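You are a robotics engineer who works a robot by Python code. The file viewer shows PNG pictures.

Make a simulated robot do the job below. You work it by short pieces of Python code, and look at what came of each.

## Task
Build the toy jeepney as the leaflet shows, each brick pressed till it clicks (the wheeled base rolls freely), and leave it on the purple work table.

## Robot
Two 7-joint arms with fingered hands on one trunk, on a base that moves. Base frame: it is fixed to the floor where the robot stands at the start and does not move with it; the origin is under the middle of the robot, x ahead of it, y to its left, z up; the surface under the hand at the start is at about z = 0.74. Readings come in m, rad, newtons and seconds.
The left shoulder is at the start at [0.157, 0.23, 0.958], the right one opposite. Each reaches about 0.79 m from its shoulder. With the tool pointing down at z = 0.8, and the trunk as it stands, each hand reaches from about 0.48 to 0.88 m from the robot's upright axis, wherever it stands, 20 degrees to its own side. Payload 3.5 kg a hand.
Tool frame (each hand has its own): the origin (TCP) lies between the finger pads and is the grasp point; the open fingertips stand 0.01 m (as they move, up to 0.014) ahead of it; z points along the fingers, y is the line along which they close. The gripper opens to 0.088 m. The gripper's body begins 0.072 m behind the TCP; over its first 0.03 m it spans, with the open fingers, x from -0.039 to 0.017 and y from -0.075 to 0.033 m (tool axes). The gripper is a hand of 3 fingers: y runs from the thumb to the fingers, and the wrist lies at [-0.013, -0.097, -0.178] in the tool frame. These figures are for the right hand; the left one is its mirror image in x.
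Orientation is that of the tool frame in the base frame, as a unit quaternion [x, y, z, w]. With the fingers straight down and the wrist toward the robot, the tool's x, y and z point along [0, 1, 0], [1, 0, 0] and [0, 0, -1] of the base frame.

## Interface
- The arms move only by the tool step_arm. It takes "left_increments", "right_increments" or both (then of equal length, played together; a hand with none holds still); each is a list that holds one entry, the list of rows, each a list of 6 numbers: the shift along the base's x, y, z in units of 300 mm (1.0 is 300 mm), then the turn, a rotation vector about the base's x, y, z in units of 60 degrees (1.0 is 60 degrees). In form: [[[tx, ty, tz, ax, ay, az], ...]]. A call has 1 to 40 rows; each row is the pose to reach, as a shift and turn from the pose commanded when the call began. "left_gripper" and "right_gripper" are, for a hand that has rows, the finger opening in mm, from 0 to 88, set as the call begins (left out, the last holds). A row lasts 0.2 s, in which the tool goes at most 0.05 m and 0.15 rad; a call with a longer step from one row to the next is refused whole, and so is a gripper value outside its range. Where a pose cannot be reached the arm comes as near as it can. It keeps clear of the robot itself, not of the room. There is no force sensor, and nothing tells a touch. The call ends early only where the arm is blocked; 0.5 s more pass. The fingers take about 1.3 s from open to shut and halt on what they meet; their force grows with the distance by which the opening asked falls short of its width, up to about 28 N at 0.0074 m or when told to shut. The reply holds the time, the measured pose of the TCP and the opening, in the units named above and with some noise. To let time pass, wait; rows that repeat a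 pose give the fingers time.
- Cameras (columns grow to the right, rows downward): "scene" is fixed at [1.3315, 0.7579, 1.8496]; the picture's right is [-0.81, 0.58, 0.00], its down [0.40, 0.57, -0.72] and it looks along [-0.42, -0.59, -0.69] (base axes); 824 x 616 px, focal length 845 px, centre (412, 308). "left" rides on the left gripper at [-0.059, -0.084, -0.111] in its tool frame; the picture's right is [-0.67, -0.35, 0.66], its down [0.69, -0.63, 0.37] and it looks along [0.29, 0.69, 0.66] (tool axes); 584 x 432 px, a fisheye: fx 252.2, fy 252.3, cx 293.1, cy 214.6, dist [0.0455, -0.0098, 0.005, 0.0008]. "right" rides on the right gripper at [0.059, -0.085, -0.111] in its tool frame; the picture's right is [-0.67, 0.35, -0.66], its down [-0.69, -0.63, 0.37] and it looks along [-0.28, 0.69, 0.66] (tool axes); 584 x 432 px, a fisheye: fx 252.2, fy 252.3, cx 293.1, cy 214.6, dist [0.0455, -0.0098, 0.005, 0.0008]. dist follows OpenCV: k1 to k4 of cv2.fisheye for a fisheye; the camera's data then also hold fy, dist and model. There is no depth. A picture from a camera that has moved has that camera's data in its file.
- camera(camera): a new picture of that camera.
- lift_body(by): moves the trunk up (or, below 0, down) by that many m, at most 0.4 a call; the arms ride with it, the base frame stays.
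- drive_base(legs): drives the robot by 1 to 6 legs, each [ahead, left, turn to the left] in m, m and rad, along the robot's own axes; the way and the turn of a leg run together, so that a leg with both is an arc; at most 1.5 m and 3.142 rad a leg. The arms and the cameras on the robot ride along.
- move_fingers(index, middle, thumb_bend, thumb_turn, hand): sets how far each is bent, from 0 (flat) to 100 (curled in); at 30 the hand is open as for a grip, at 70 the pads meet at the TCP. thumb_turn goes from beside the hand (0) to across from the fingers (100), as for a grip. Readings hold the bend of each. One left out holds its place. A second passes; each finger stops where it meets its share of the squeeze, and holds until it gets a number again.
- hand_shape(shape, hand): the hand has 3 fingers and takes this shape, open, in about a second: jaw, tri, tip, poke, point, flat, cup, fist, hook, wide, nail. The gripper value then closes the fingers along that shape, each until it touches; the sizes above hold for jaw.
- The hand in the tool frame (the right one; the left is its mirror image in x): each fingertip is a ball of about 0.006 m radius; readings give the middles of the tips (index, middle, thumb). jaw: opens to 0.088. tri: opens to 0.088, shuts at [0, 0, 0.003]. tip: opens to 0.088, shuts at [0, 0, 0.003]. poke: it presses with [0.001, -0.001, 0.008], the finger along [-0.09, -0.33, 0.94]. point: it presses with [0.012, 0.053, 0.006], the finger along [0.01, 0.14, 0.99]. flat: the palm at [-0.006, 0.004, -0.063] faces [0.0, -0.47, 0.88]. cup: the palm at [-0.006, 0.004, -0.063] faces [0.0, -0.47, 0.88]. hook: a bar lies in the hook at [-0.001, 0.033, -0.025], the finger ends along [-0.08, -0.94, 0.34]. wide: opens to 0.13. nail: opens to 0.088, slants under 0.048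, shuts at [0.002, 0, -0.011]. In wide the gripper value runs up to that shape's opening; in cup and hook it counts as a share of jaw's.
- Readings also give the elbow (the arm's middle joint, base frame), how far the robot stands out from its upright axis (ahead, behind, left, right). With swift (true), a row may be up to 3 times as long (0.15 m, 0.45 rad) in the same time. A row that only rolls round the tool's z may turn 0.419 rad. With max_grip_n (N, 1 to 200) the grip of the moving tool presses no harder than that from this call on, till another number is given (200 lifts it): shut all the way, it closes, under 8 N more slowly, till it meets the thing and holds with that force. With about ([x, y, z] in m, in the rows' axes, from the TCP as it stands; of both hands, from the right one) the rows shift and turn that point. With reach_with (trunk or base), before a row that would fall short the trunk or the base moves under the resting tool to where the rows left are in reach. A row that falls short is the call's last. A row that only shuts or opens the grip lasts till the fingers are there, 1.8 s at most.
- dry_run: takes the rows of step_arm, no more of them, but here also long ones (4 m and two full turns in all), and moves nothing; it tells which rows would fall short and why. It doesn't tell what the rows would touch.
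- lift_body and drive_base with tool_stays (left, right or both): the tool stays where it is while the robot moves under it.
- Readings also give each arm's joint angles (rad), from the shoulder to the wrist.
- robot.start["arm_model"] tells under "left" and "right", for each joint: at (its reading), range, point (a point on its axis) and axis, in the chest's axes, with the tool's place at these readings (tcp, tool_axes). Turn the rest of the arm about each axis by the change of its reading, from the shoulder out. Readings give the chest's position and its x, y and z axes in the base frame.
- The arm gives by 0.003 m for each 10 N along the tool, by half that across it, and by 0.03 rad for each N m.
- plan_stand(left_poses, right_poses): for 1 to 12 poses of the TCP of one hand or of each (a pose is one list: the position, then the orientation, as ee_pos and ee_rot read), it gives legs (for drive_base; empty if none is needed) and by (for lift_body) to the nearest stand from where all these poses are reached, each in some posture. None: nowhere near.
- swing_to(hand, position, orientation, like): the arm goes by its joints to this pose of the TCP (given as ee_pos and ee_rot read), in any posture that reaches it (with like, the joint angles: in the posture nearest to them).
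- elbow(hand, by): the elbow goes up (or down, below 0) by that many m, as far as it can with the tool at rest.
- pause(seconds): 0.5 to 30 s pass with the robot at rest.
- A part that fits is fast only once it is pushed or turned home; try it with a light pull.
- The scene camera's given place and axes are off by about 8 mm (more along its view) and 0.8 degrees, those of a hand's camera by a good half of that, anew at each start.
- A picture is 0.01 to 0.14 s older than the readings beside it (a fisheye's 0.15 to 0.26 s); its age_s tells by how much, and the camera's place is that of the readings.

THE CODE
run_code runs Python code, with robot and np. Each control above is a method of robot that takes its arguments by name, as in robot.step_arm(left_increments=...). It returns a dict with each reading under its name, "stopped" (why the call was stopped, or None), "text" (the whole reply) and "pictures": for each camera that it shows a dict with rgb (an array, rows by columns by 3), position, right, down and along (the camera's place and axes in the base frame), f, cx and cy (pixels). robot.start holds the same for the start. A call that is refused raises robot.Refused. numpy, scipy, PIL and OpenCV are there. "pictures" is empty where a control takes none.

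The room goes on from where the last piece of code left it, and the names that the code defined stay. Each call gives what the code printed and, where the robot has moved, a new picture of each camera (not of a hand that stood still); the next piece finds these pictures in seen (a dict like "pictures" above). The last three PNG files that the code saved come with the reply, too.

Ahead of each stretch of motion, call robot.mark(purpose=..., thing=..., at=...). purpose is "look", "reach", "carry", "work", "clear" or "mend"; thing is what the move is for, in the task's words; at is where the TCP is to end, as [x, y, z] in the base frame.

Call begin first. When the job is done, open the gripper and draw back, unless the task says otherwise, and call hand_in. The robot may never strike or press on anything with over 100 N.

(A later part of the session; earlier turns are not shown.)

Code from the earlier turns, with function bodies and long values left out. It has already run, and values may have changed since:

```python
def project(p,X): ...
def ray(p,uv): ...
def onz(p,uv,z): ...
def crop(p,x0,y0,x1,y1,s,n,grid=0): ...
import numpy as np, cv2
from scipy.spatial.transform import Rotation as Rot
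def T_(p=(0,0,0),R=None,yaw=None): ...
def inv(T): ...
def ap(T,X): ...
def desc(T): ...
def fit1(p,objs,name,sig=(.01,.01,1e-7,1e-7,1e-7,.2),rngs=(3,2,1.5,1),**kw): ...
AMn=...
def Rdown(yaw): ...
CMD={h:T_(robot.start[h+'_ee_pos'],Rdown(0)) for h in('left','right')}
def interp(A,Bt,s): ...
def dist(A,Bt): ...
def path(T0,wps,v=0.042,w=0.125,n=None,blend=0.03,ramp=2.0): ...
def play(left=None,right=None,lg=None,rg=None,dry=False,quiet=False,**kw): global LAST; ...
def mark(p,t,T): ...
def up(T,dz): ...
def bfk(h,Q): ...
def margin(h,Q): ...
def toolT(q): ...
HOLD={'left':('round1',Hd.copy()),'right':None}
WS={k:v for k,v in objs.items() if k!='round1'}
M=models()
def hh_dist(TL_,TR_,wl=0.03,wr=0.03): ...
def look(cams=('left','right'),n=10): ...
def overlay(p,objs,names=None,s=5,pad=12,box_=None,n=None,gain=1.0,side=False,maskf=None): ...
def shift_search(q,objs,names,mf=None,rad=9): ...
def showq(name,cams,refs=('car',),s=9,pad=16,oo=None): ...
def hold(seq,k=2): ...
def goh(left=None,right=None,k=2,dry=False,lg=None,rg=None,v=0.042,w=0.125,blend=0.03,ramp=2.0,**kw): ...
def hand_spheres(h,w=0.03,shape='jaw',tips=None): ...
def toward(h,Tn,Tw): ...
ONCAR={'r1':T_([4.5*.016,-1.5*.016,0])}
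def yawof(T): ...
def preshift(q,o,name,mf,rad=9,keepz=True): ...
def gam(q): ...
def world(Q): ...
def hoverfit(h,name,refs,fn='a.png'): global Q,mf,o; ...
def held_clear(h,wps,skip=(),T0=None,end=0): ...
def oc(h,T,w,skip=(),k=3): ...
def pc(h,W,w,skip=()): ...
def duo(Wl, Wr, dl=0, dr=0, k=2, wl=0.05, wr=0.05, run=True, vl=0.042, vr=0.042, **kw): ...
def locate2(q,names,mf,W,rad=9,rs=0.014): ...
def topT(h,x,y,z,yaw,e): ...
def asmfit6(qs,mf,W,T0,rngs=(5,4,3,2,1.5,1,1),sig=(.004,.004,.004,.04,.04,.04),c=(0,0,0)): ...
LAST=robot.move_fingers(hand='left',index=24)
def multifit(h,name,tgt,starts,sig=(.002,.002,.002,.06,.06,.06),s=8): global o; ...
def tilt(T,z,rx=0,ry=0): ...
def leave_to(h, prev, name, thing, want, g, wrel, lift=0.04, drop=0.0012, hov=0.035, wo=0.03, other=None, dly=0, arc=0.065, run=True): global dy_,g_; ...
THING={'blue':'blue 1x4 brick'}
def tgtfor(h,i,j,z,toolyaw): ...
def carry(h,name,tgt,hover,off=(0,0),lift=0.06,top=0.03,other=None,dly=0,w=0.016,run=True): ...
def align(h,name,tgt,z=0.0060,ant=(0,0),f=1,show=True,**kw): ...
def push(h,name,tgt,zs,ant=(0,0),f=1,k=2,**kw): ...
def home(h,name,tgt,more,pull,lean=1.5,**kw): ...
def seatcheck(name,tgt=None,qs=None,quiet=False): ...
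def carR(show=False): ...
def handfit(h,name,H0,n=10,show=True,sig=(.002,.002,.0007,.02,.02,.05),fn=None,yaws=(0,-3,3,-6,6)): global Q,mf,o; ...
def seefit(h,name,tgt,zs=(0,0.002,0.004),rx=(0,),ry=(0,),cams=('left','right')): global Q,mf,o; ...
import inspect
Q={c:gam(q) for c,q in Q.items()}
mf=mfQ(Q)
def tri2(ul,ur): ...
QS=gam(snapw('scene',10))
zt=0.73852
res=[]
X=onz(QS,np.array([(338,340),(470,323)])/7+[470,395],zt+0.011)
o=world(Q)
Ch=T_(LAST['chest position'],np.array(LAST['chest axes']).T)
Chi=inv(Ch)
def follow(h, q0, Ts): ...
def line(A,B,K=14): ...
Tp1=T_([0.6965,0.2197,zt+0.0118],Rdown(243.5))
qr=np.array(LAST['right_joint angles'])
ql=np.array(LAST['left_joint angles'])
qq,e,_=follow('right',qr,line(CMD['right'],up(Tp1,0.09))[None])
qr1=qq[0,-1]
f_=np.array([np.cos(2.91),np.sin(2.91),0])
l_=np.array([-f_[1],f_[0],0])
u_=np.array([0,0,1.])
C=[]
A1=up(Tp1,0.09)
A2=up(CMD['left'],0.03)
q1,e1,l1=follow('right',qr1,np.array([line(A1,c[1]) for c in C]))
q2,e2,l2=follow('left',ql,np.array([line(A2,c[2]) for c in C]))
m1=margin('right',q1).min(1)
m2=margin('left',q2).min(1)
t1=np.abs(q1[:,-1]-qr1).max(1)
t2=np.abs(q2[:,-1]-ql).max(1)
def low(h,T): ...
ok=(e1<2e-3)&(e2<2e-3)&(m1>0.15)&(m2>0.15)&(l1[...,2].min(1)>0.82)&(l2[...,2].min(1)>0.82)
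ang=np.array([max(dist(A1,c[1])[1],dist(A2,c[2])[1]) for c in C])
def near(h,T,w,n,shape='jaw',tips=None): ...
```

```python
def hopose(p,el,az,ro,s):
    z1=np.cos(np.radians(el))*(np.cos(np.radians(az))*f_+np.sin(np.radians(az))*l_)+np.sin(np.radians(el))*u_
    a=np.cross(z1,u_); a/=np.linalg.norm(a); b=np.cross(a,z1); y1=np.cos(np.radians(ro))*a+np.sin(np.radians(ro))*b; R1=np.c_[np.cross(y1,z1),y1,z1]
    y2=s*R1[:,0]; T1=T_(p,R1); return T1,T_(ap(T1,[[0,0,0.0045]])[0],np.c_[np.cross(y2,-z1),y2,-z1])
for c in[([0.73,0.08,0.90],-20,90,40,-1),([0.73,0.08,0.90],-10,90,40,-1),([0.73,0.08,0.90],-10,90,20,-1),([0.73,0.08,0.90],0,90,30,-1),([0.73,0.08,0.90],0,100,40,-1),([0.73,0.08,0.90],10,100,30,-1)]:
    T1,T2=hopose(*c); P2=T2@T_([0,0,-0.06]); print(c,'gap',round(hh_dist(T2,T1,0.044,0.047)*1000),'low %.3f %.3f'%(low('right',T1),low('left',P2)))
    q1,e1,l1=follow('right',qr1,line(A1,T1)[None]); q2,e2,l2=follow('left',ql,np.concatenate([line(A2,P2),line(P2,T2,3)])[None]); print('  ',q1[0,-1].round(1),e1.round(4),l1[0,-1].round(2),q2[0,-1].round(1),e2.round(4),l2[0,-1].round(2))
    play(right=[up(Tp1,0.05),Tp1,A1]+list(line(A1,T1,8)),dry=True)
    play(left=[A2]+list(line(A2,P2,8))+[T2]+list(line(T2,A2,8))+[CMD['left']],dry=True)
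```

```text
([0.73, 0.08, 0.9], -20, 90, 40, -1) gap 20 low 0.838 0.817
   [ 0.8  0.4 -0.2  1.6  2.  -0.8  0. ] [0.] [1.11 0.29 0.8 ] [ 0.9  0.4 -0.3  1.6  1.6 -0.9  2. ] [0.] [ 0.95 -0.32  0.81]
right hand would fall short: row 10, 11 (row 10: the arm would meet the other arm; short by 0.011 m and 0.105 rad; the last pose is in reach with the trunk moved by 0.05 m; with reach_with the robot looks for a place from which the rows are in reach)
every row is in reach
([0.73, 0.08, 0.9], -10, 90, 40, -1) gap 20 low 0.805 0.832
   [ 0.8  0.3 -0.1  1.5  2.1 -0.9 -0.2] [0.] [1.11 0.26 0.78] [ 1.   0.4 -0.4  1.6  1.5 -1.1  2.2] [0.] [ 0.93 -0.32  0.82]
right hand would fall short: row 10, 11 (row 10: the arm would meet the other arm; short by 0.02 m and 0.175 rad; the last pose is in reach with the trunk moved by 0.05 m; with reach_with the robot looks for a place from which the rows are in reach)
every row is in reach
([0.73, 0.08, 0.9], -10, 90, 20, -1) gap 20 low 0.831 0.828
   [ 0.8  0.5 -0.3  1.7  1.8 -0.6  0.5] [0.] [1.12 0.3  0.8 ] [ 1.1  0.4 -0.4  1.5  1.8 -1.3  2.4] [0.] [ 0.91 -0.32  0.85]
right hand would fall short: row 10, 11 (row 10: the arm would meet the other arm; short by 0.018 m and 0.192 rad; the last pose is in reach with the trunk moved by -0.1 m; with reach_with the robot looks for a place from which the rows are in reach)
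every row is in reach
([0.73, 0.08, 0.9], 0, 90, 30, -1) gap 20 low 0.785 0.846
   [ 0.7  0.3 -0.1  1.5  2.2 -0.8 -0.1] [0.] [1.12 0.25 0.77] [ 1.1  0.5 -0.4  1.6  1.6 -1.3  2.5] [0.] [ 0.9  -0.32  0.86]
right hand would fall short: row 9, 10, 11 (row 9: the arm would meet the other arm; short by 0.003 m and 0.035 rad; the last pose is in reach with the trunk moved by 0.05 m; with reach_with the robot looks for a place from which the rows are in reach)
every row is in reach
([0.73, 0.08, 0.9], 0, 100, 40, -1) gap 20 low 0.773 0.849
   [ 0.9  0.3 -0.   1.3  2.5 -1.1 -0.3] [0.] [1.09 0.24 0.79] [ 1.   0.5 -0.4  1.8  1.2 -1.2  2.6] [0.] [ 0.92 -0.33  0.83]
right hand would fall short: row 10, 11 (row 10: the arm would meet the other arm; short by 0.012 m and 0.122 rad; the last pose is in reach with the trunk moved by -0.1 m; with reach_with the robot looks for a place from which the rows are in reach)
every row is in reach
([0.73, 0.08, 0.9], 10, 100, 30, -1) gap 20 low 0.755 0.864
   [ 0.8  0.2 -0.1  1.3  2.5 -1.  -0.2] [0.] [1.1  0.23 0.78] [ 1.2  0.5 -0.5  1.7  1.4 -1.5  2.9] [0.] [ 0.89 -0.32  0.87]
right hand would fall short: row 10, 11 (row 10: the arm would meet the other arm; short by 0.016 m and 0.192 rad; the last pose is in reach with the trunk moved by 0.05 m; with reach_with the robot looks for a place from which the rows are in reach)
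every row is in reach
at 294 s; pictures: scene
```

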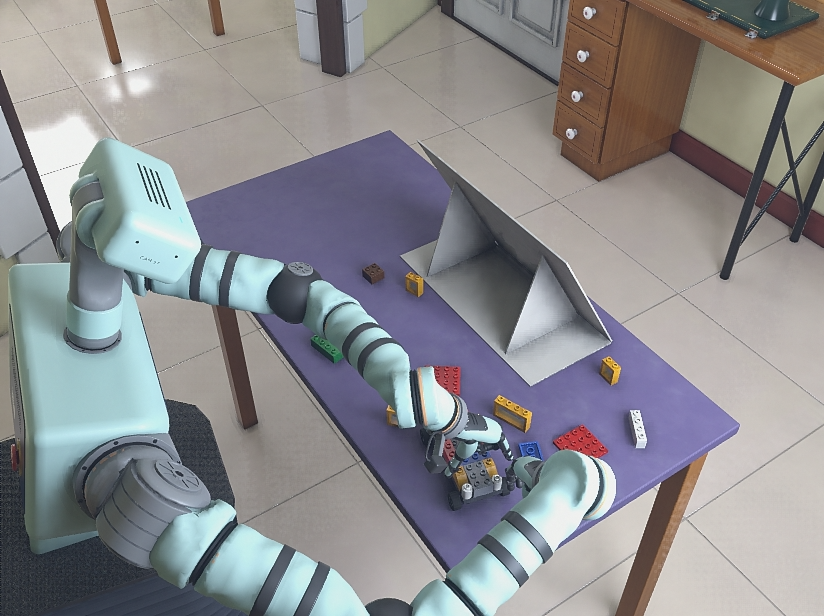

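```python
T1,T2=hopose([0.73,0.08,0.945],-15,90,30,-1); P2=T2@T_([0,0,-0.045])
print('gap',round(hh_dist(T2,T1,0.044,0.047)*1000),'low %.3f %.3f'%(low('right',T1),low('left',P2)))
q1,e1,l1=follow('right',qr1,line(A1,T1)[None]); q2,e2,l2=follow('left',ql,np.concatenate([line(A2,P2),line(P2,T2,3)])[None]); print('  ',q1[0,-1].round(1),e1.round(4),l1[0,-1].round(2),q2[0,-1].round(1),e2.round(4),l2[0,-1].round(2))
Lp=[up(CMD['left'],0.04)]+list(line(up(CMD['left'],0.04),P2,8)); Rp=list(line(CMD['right'],up(Tp1,0.06),9))
r=play(left=Lp+[P2]*10+[T2],right=Rp+[Tp1,A1]+list(line(A1,T1,8))+[T1],dry=True)
Wl=[up(CMD['left'],0.045),P2]; Hv=up(Tp1,0.045); Mid=interp(CMD['right'],Hv,0.5); Mid[2,3]=0.83
Wr=[Mid,up(Hv,0.02),Hv]
print(pc('left',Wl,0.088,['bplate']),pc('right',Wr,0.056,['bplate']))
duo(Wl,Wr,dr=4,wl=0.07,wr=0.056,run=False)
```

```text
gap 20 low 0.878 0.871
   [ 0.9  0.5 -0.2  1.7  1.8 -0.7  0.4] [0.] [1.1  0.31 0.82] [ 1.1  0.4 -0.3  1.6  1.7 -1.2  2.4] [0.] [ 0.91 -0.32  0.84]
every row is in reach
left fingertips at the last pose, as now bent (base frame): [[0.707, 0.095, 0.905], [0.727, 0.039, 0.933], [0.75, 0.062, 0.987]]
right fingertips at the last pose, as now bent (base frame): [[0.702, 0.077, 0.967], [0.695, 0.081, 0.956], [0.762, 0.074, 0.926]]
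[('slope2', 21), ('slope1', 21), ('round2', 22), ('red1', 65)] [('scr', 20), ('round2', 24), ('slope1', 29), ('grey', 30)]
rows 20 hand gap 18
every row is in reach
left fingertips at the last pose, as now bent (base frame): [[0.697, 0.053, 0.894], [0.717, -0.003, 0.922], [0.74, 0.019, 0.975]]
right fingertips at the last pose, as now bent (base frame): [[0.687, 0.185, 0.793], [0.674, 0.191, 0.792], [0.713, 0.253, 0.793]]
at 294 s; pictures: scene
```

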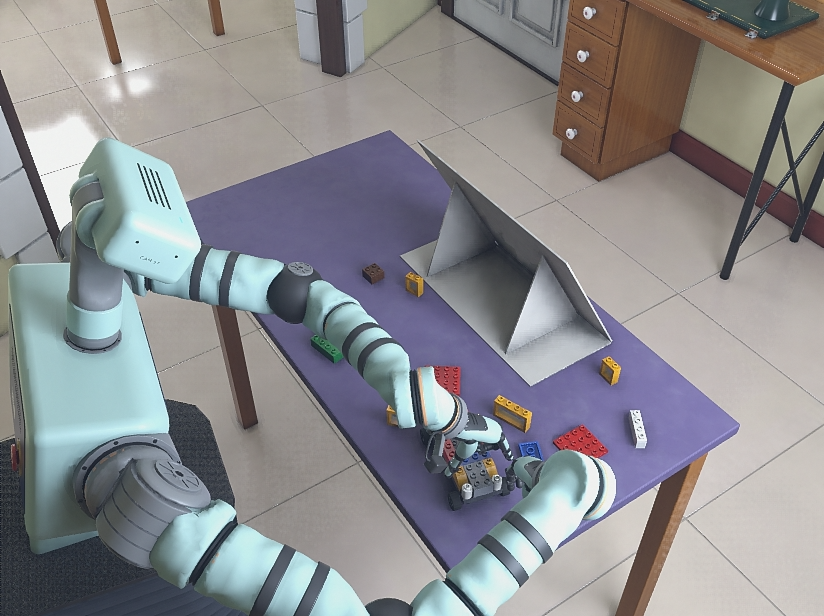

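```python
duo_src=inspect.getsource(duo).replace('d<0.02','d<0.012'); exec(duo_src)
Hv=up(Tp1,0.03)@T_([0,-0.0015,0]); Wr=[Mid,up(Hv,0.025),Hv]; print(pc('right',Wr,0.056,['bplate']))
mark('mend',THING['bplate'],Tp1)
r=duo(Wl,Wr,dr=4,wl=0.07,wr=0.056,lg=46,rg=55)
hoverfit('right','bplate',['scr','car','red1','slope1','roofB'])
```

```text
[('scr', 13), ('round2', 24), ('winC', 28), ('slope1', 29)]
rows 20 hand gap 18
t=299.1 stopped: None
  left [0.7182, 0.0355, 0.9338] err mm [-0.8  2.   1.6] rot mrad [-2. -3.  1.] w 0.0461 tips [[0.1, 28.8, 3.7], [6.9, -3.2, -39.9], [0.1, -28.1, 3.6]]
  right [0.6968, 0.2209, 0.781] err mm [-0.4 -0.1  0.7] rot mrad [ 2. -0.  3.] w 0.055 tips [[7.2, 33.5, 3.4], [-7.2, 33.9, 3.7], [0.2, -34.3, 3.4]]
[0.988, 0.496, -0.262, 1.639, 1.775, -1.227, 2.321] [1.306, 0.646, -0.482, 0.949, 1.95, -1.689, -0.504]
right (3706, 0.34, 0.46) seen-cmd [ 2.62  1.15 -0.36] [7.  3.9 2.3]
bplate moved mm[-0.91 -0.08 0.00] yaw 1.05 pitch 0.00 roll 0.00 [(163, 187, 0.23)] [0.15 0.12 0.   0.   0.   7.34]
at 299 s; pictures: scene, right, left, a.png
```

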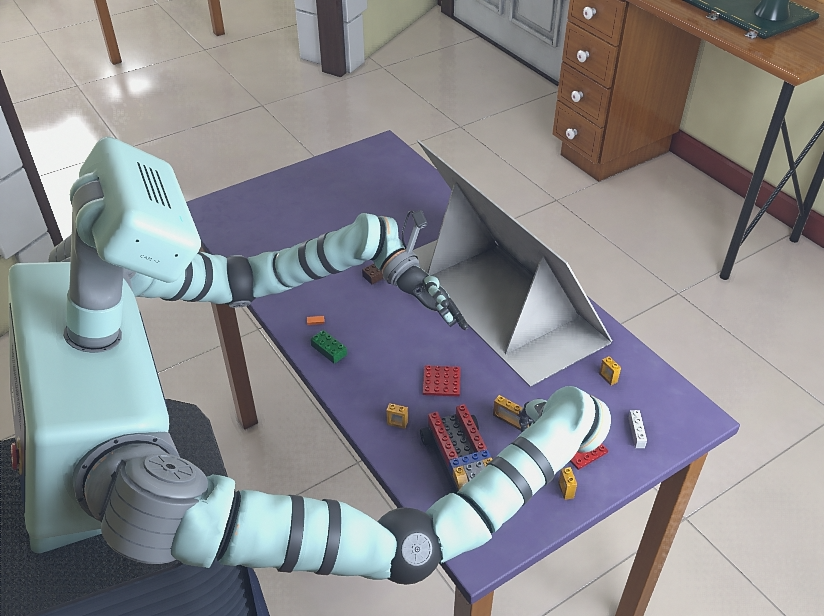

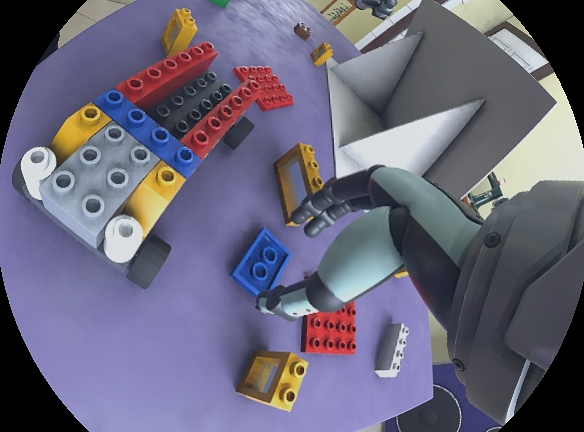

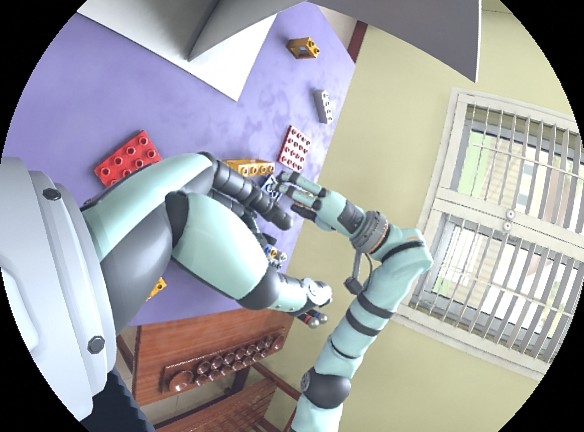

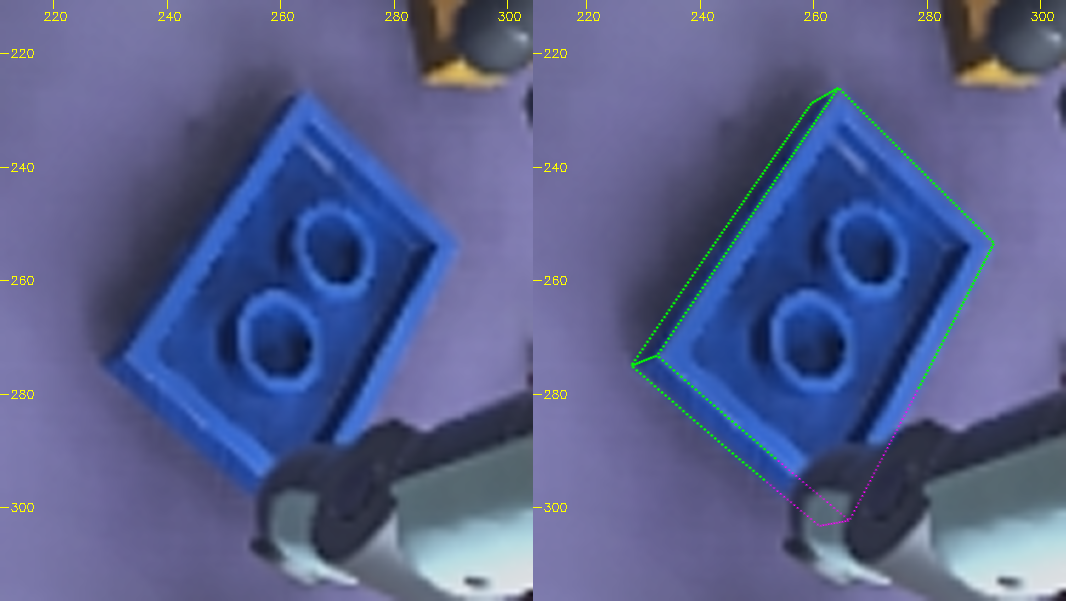

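```python
PU=WS['bplate'][1]; R=Rdown(yawof(PU)+180); Tp1=T_([PU[0,3],PU[1,3],zt+0.011]-R@np.array([0,0.0016,0]),R); print(desc(Tp1),near('right',Tp1,0.055,'scr'))
Tc=toward('right',toolT(Q['right']),Tp1); Tc[:3,:3]=Tp1[:3,:3]
goh(right=[up(Tc,0.018),Tc],v=0.012,k=2,blend=0.01)
r=play(right=[Tc]*4,rg=38,max_grip_n=14)
handfit('right','bplate',inv(Tp1)@PU)
```

```text
mm[696.76 220.34 749.52] yaw -27.55 pitch 0.00 roll 180.00 (np.float64(4.1), array([-11.,  43., -31.]), array([-44.,   8.,  42.]))
t=300.6 stopped: None
  right [0.6947, 0.219, 0.7488] err mm [ 0.6 -0.2 -1.1] rot mrad [ 1. -4.  2.] w 0.055 tips [[7.2, 33.5, 3.4], [-7.2, 33.9, 3.7], [0.2, -34.3, 3.4]]
t=302.2 stopped: None
  right [0.6947, 0.219, 0.7489] err mm [ 0.6 -0.2 -1. ] rot mrad [ 1. -4.  2.] w 0.0419 tips [[6.8, 27.7, 2.4], [-8.3, 26.9, 3.1], [0.6, -28.0, 3.2]]
right bplate in hand mm[-0.34 1.69 0.14] yaw -90.27 pitch 0.03 roll 0.34 0.44 [(155, 165, 0.17)] [ 0.5   0.26  0.6  14.03 10.36  6.72]
at 302 s; pictures: scene, right, c.png
```

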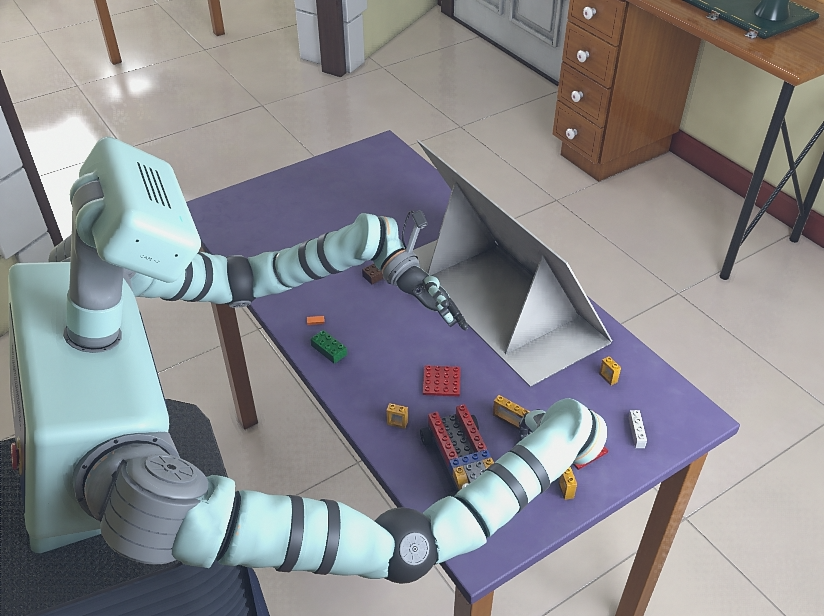

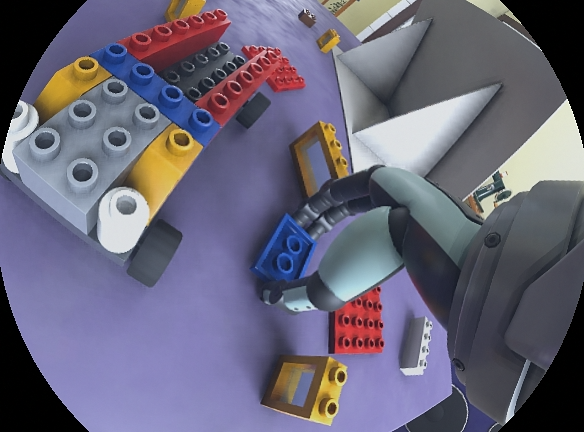

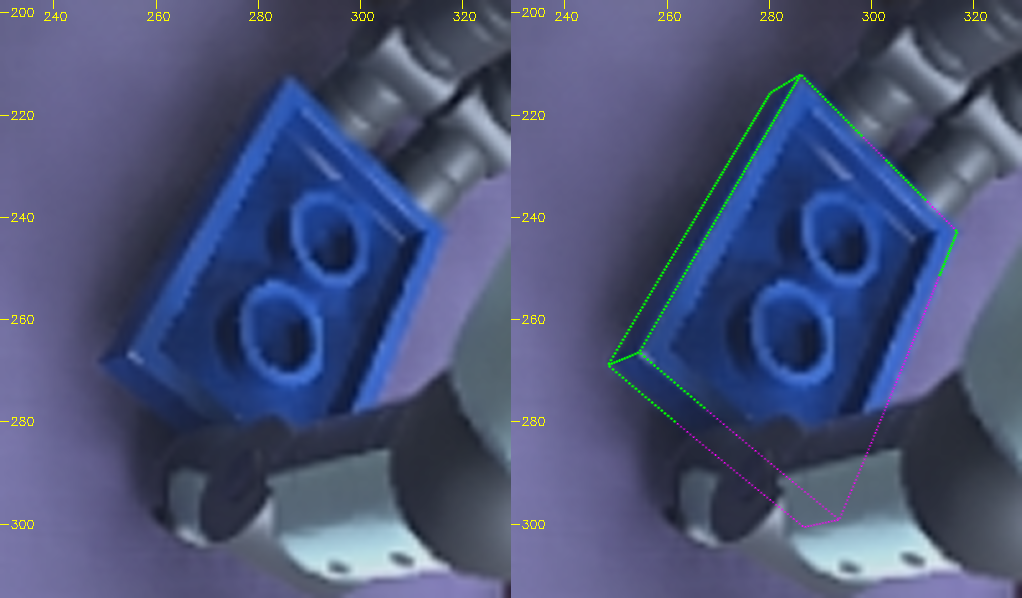

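```python
Wr=[up(CMD['right'],0.085),T1]
print(held_clear('right',Wr),pc('right',Wr,0.044))
p=path(CMD['right'],Wr,0.042,0.125,None,0.03,2.0); print(len(p),min(hh_dist(CMD['left'],T,0.046,0.044) for T in p))
r=play(right=p,dry=True)
if 'every row is in reach' in r['text']:
    mark('mend',THING['bplate'],T1); r=play(right=hold(p,2)); print(r['right_joint angles'])
    handfit('right','bplate',HOLD['right'][1])
```

```text
[('scr', np.float64(24.3)), ('roofB', np.float64(24.7)), ('winC', np.float64(33.9)), ('car', np.float64(60.0))] [('scr', 4), ('roofB', 26), ('winC', 28), ('red1', 73)]
16 0.04293921236087256
every row is in reach
t=305.9 stopped: None
  right [0.7305, 0.08, 0.9447] err mm [ 0.5  0.  -0.3] rot mrad [3. 2. 4.] w 0.0411 tips [[6.8, 27.7, 2.4], [-7.0, 27.0, 2.9], [0.6, -28.0, 3.2]]
[0.85, 0.522, -0.192, 1.721, 1.759, -0.737, 0.443]
right bplate in hand mm[-0.38 1.75 0.41] yaw -89.96 pitch 0.46 roll -0.03 0.44 [(163, 163, 0.16)] [ 0.49  0.24  0.6  14.25 10.41  6.24]
at 306 s; pictures: scene, right, c.png
```

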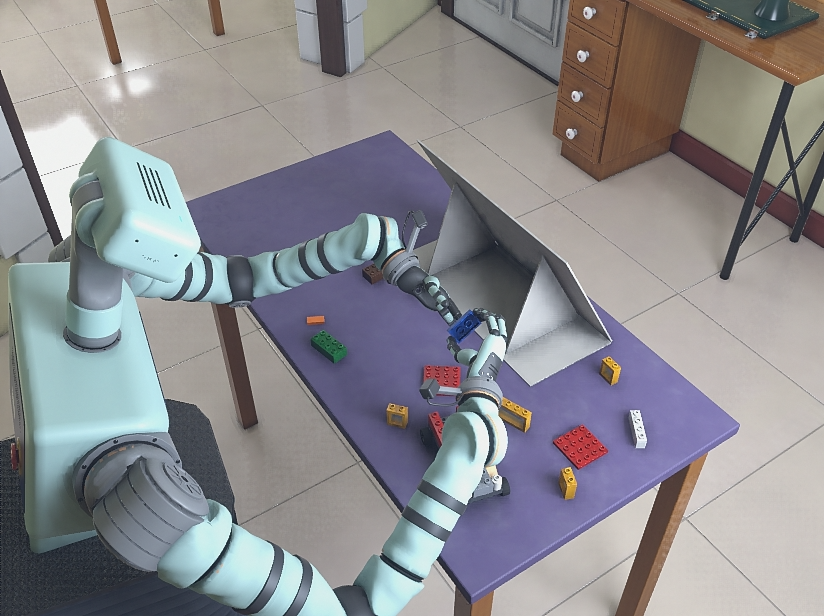

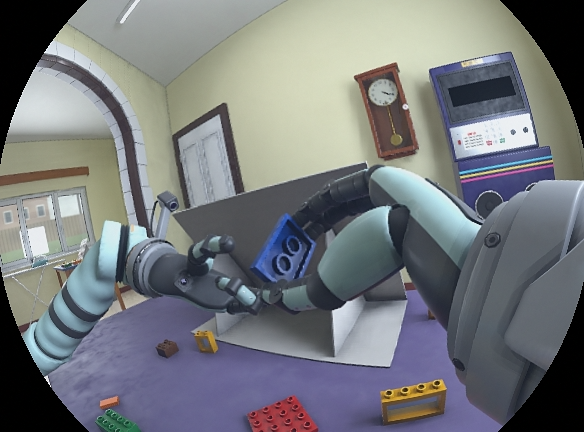

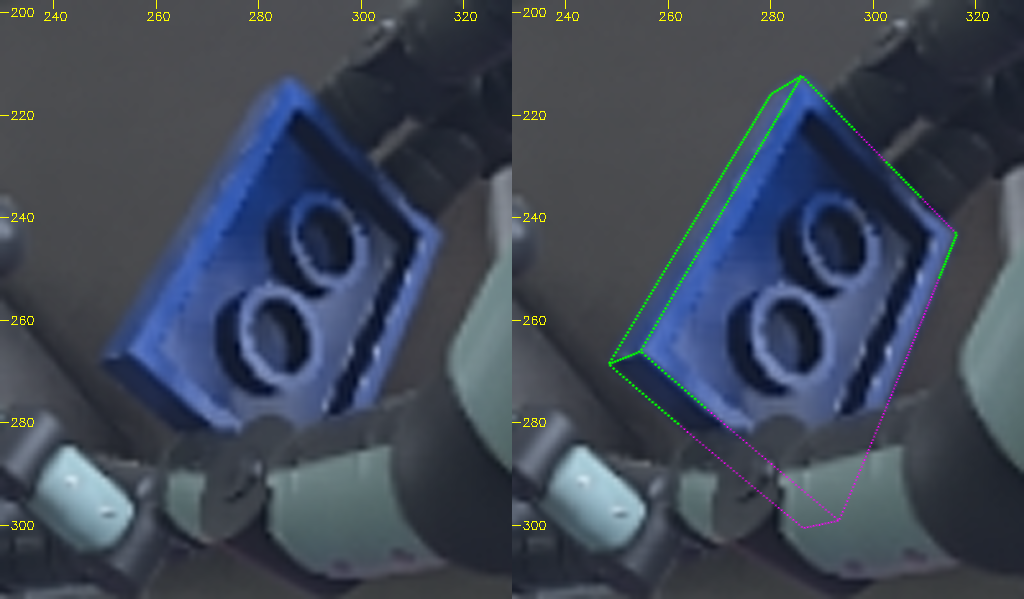

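```python
def relfit(sig=(.003,.003,.003,.012,.012,.012),fn='a'):
    global Q,mf,o
    Q,mf=look(('left','right'),10); Q={c:gam(q) for c,q in Q.items()}; o=world(Q); P0=o['bplate'][1].copy(); best=None
    for dz in(-0.002,0,0.002):
        oo={'bplate':('p23',P0@T_([0,0,dz]))}; preshift(Q['left'],oo,'bplate',mf,rad=8)
        b,st=fit1([Q['left']],oo,'bplate',sig=sig,rngs=(2.5,2,1.5,1,1),maskf=mf); sc=shift_search(Q['left'],oo,['bplate'],mf,0)[3]
        print(round(sc,2),desc(inv(toolT(Q['left']))@oo['bplate'][1]),st)
        if best is None or sc>best[0]: best=(sc,oo)
    o=best[1]; print('by readings',desc(inv(toolT(Q['left']))@P0)); showq('bplate',('left',),[],s=8)
    return inv(toolT(Q['left']))@o['bplate'][1]
Hl=relfit()
```

```text
0.37 mm[1.42 -2.89 50.62] yaw 0.28 pitch -0.57 roll 179.62 [(417, 437, 0.21)]
0.38 mm[1.48 -2.77 50.82] yaw 0.27 pitch -0.57 roll 179.55 [(418, 437, 0.22)]
0.38 mm[1.54 -2.69 50.97] yaw 0.27 pitch -0.56 roll 179.50 [(417, 436, 0.22)]
by readings mm[0.18 -0.60 46.02] yaw 0.24 pitch -0.80 roll -179.92
at 306 s; pictures: a.png
```

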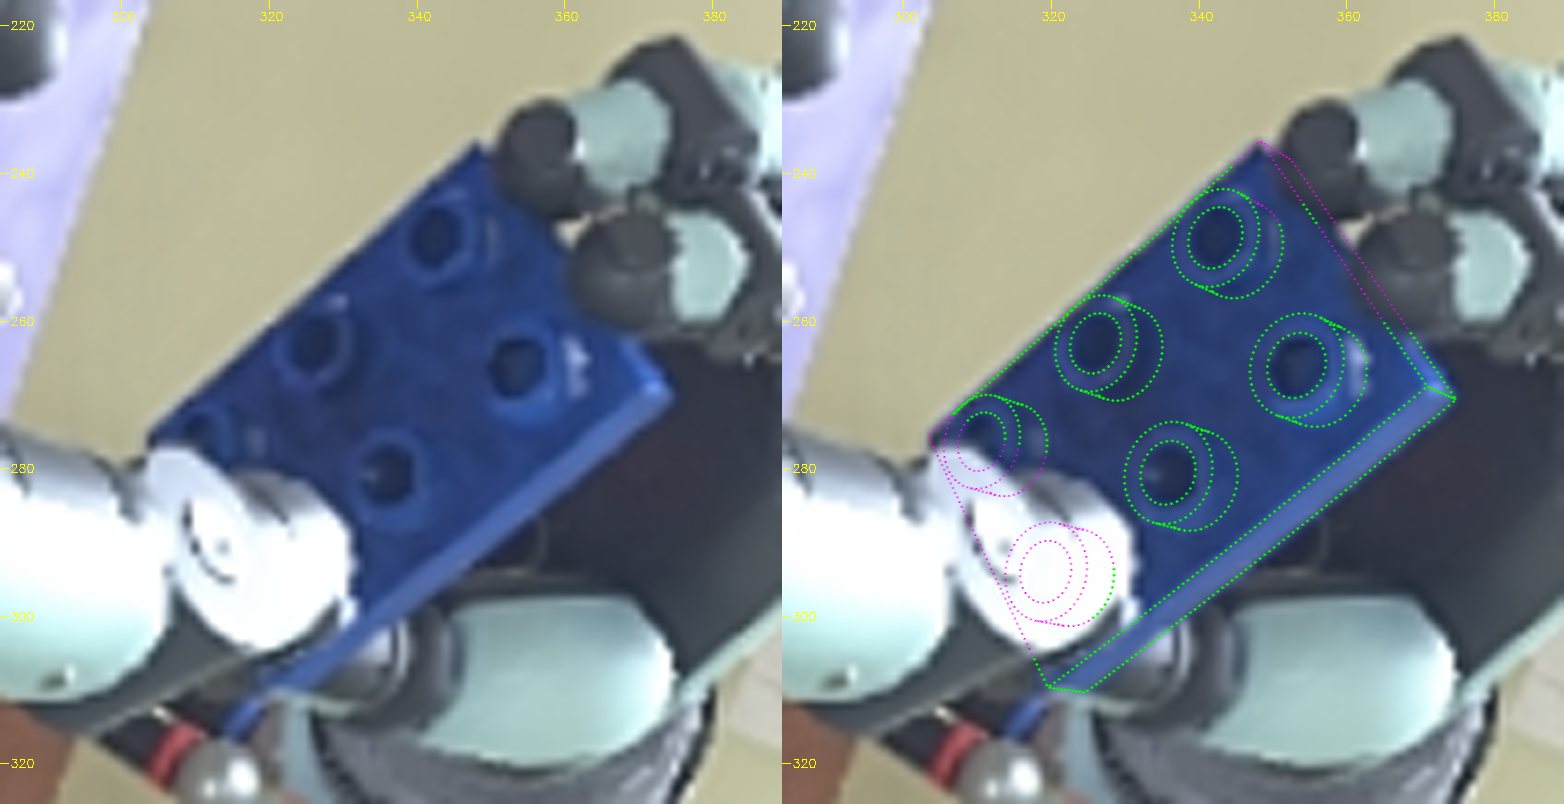

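```python
Hw=np.array([0.0013,0.0013,0.0066]); d=Hl[:3,3]-Hw
Tn=CMD['left']@T_(d); mark('mend',THING['bplate'],Tn)
goh(left=[CMD['left']@T_([d[0],d[1],d[2]*0.5]),Tn],v=0.016,k=2,blend=0.015)
Hl=relfit()
tl=ap(toolT(Q['left']),np.array(LAST['left_fingertips'])); crop(Q['right'],200,170,360,330,5,'b.png'); print(project(Q['right'],tl))
```

```text
t=307.4 stopped: None
  left [0.7303, 0.0753, 0.9459] err mm [-0.5  1.6 -1.1] rot mrad [-2. -3.  1.] w 0.0461 tips [[0.1, 28.8, 3.7], [6.9, -3.2, -39.9], [0.1, -28.1, 3.6]]
0.41 mm[1.52 1.90 7.93] yaw 0.27 pitch -0.49 roll 179.32 [(347, 375, 0.25)]
0.41 mm[1.55 1.97 8.00] yaw 0.29 pitch -0.47 roll 179.32 [(347, 375, 0.25)]
0.41 mm[1.56 1.98 8.02] yaw 0.29 pitch -0.48 roll 179.29 [(347, 375, 0.24)]
by readings mm[1.12 2.39 1.93] yaw 0.26 pitch -0.77 roll -179.91
[[318.59820574 276.8977572 ]
 [244.04301429 268.71368405]
 [257.10183424 217.67097344]]
at 307 s; pictures: scene, left, a.png, b.png
```

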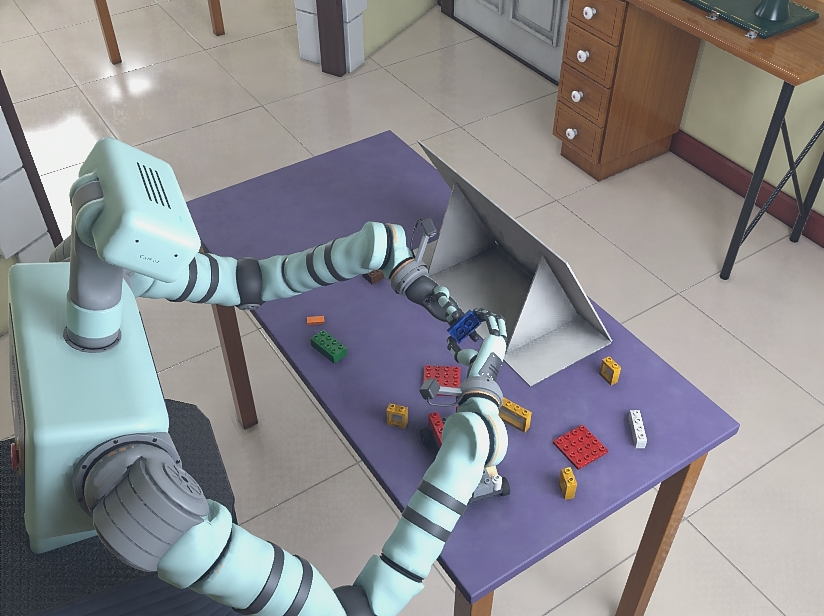

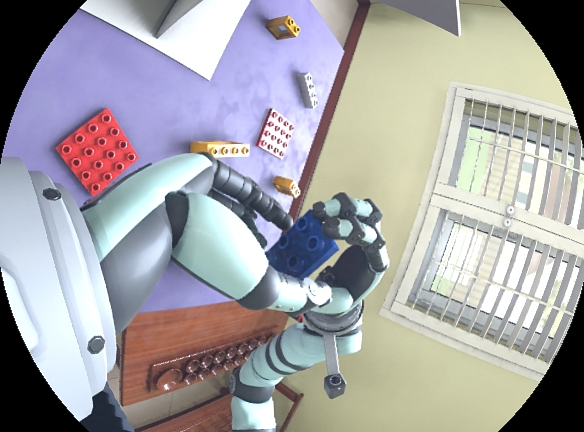

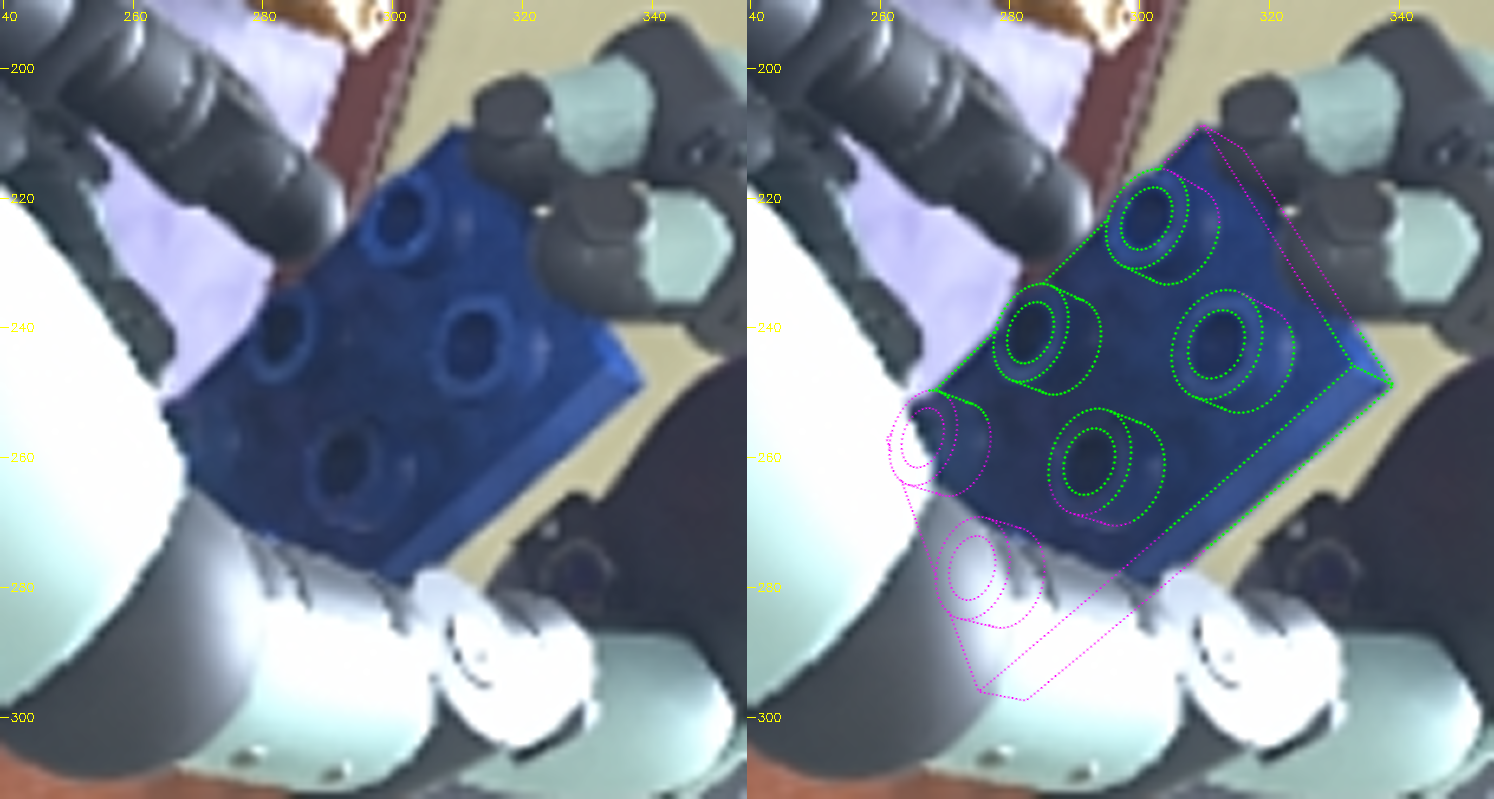

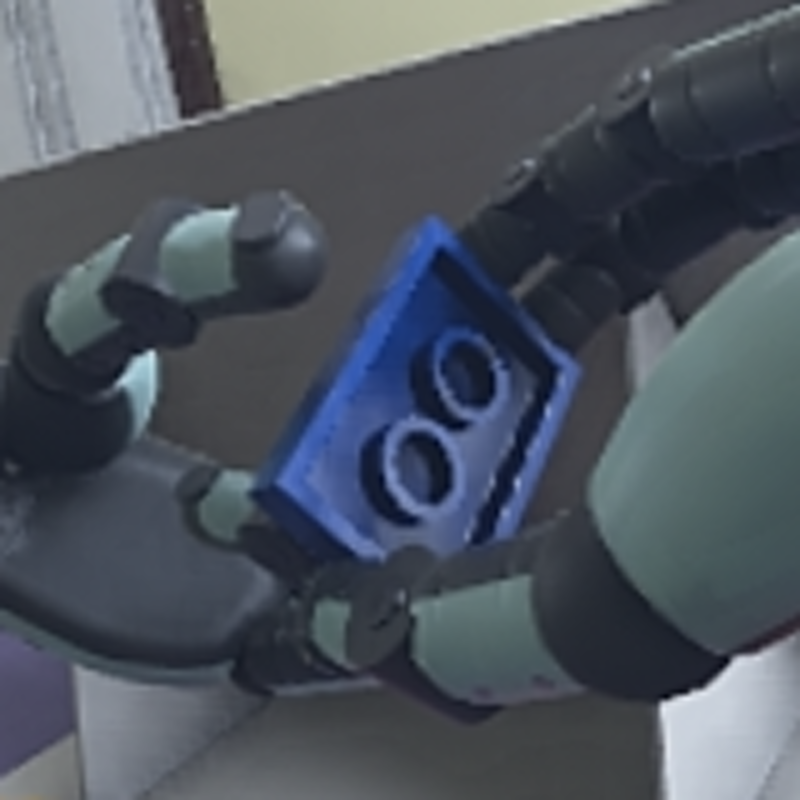

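```python
Pr=toolT(Q['right'])@HOLD['right'][1]; Tl2=Pr@inv(Hl); tl=ap(Tl2,np.array(LAST['left_fingertips'])); print(project(Q['right'],tl))
ur=np.array([283,257])/5+[200,170]; d=np.ravel(ray(Q['right'],ur)); d/=np.linalg.norm(d)
a=ap(inv(Pr),[Q['right']['position']])[0]; dd=Pr[:3,:3].T@d; t0=ap(inv(Pr),tl)[2]; print('thumb in plate frame, predicted',(t0*1000).round(1))
s=(t0[1]-a[1])/dd[1]; print('on the ray at that y',((a+s*dd)*1000).round(1)); s=(t0-a)@dd; print('nearest',((a+s*dd)*1000).round(1))
tr=ap(inv(HOLD['right'][1]),np.array(LAST['right_fingertips'])); print('right tips in plate',(tr*1000).round(1),project(Q['left'],ap(o['bplate'][1],tr)))
```

```text
[[313.09941469 278.54116473]
 [241.03556053 271.08755285]
 [252.02535188 221.59388959]]
thumb in plate frame, predicted [-1.6 30.   4.8]
on the ray at that y [ 3.  30.  -3.8]
nearest [-2.9 28.1  3.2]
right tips in plate [[-26.    7.2   1.8]
 [-25.3  -6.6   2.3]
 [ 29.7   1.    3. ]] [[333.21687057 234.59386435]
 [321.62035023 219.1643144 ]
 [266.07899647 282.89506681]]
at 307 s; pictures: none, as the robot has not moved
```

```python
Tn=CMD['left']@T_([0,0.0004,0.0011])
r=play(left=[Tn]*4,lg=22,max_grip_n=18)
Hl=relfit()
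```

```text
t=308.7 stopped: None
  left [0.7295, 0.0754, 0.9463] err mm [-1.3  0.6 -0.6] rot mrad [-2. -3.  1.] w 0.0245 tips [[-0.1, 18.4, 4.1], [7.1, -2.1, -45.7], [-0.2, -19.9, 1.8]]
0.35 mm[2.14 1.32 5.86] yaw 0.50 pitch -0.55 roll 179.70 [(312, 343, 0.31)]
0.35 mm[2.19 1.41 5.98] yaw 0.48 pitch -0.55 roll 179.66 [(311, 343, 0.3)]
0.35 mm[2.29 1.58 6.17] yaw 0.50 pitch -0.52 roll 179.59 [(308, 341, 0.31)]
by readings mm[0.42 1.24 1.33] yaw 0.25 pitch -0.71 roll -179.79
at 309 s; pictures: scene, left, a.png
```

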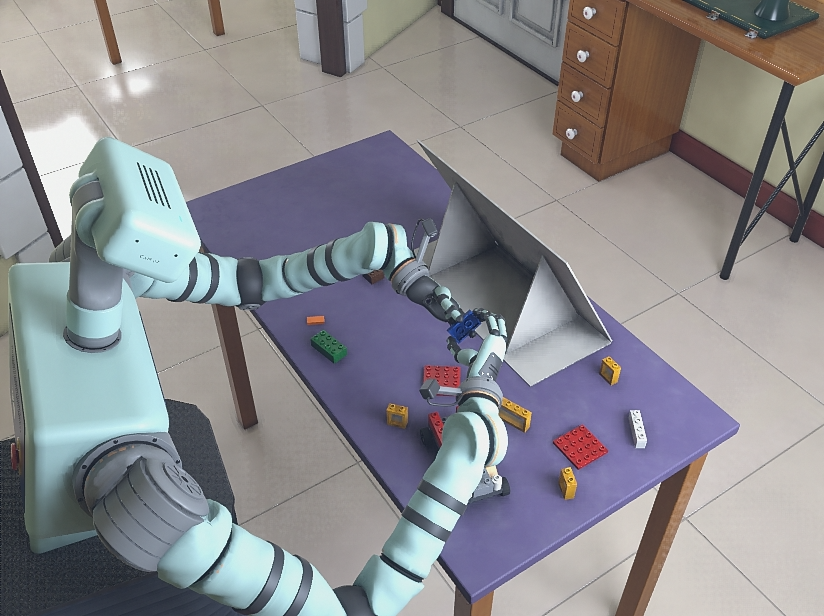

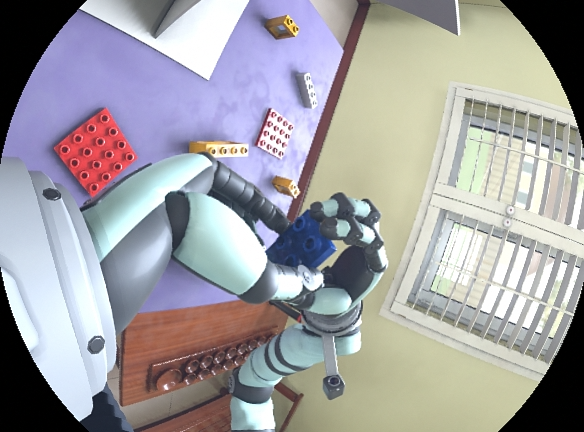

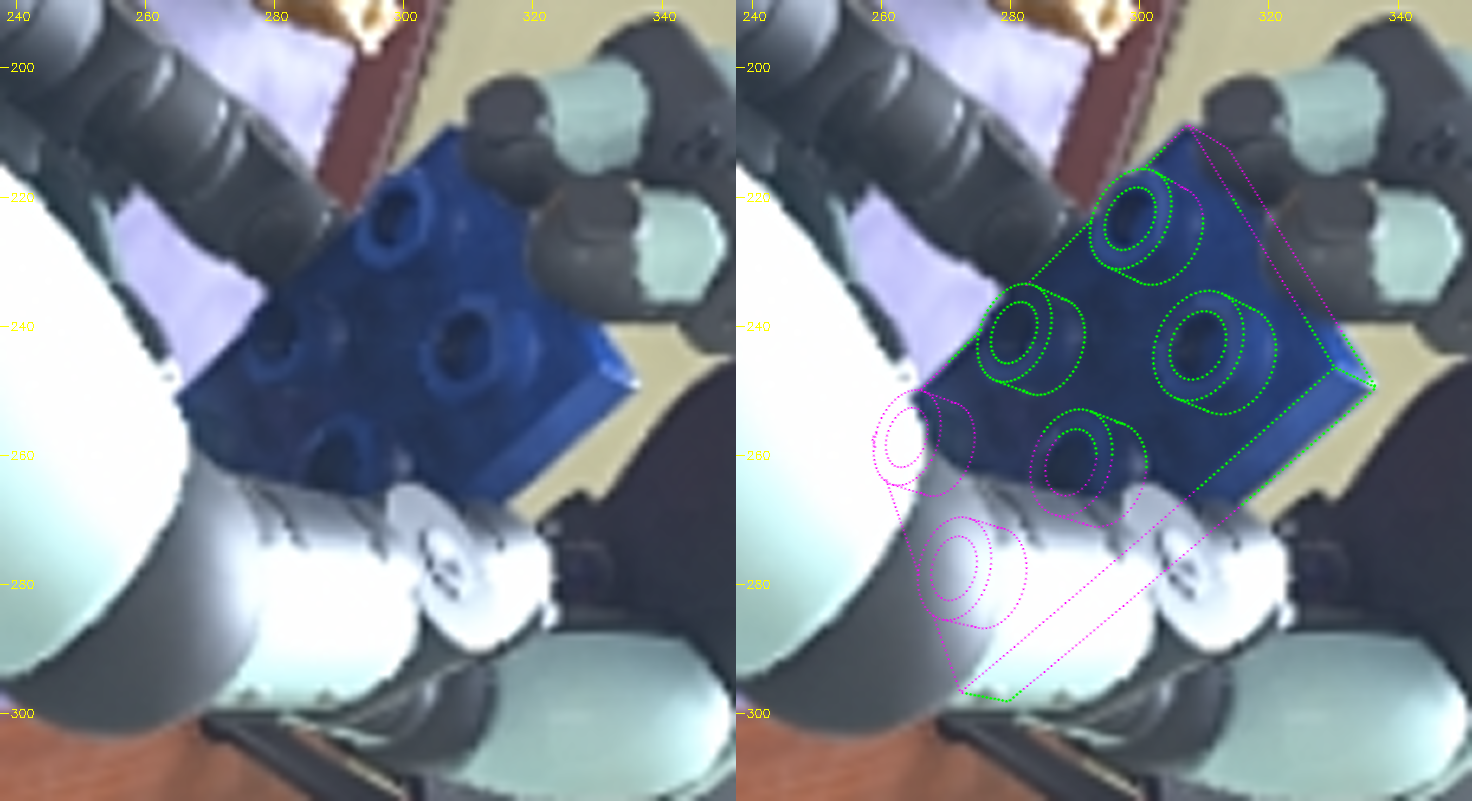

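```python
A=CMD['right']; B=A@T_([0,0,-0.04])
r=play(right=[A,A]+hold(path(A,[B],0.02,0.1,None,0.01,1.0),1),rg=60)
HOLD['right']=None
handfit('left','bplate',Hl,sig=(.002,.002,.001,.05,.05,.05)); print(LAST['left_fingertips'],LAST['left_grip_width'])
```

```text
t=311.1 stopped: None
  right [0.7387, 0.1189, 0.9558] err mm [-0.2  1.3  0.4] rot mrad [5. 0. 3.] w 0.0615 tips [[6.4, 34.9, 2.9], [-7.5, 36.2, 4.2], [0.4, -37.1, 2.7]]
left bplate in hand mm[1.91 1.90 5.47] yaw -0.46 pitch -0.26 roll 179.62 0.39 [(388, 414, 0.3)] [ 0.25  0.47  0.51 10.44 12.    6.62]
[[-0.0003, 0.0184, 0.0026], [0.0074, -0.0012, -0.0495], [-0.0011, -0.019, 0.0022]] 0.0251
at 311 s; pictures: scene, right, c.png
```

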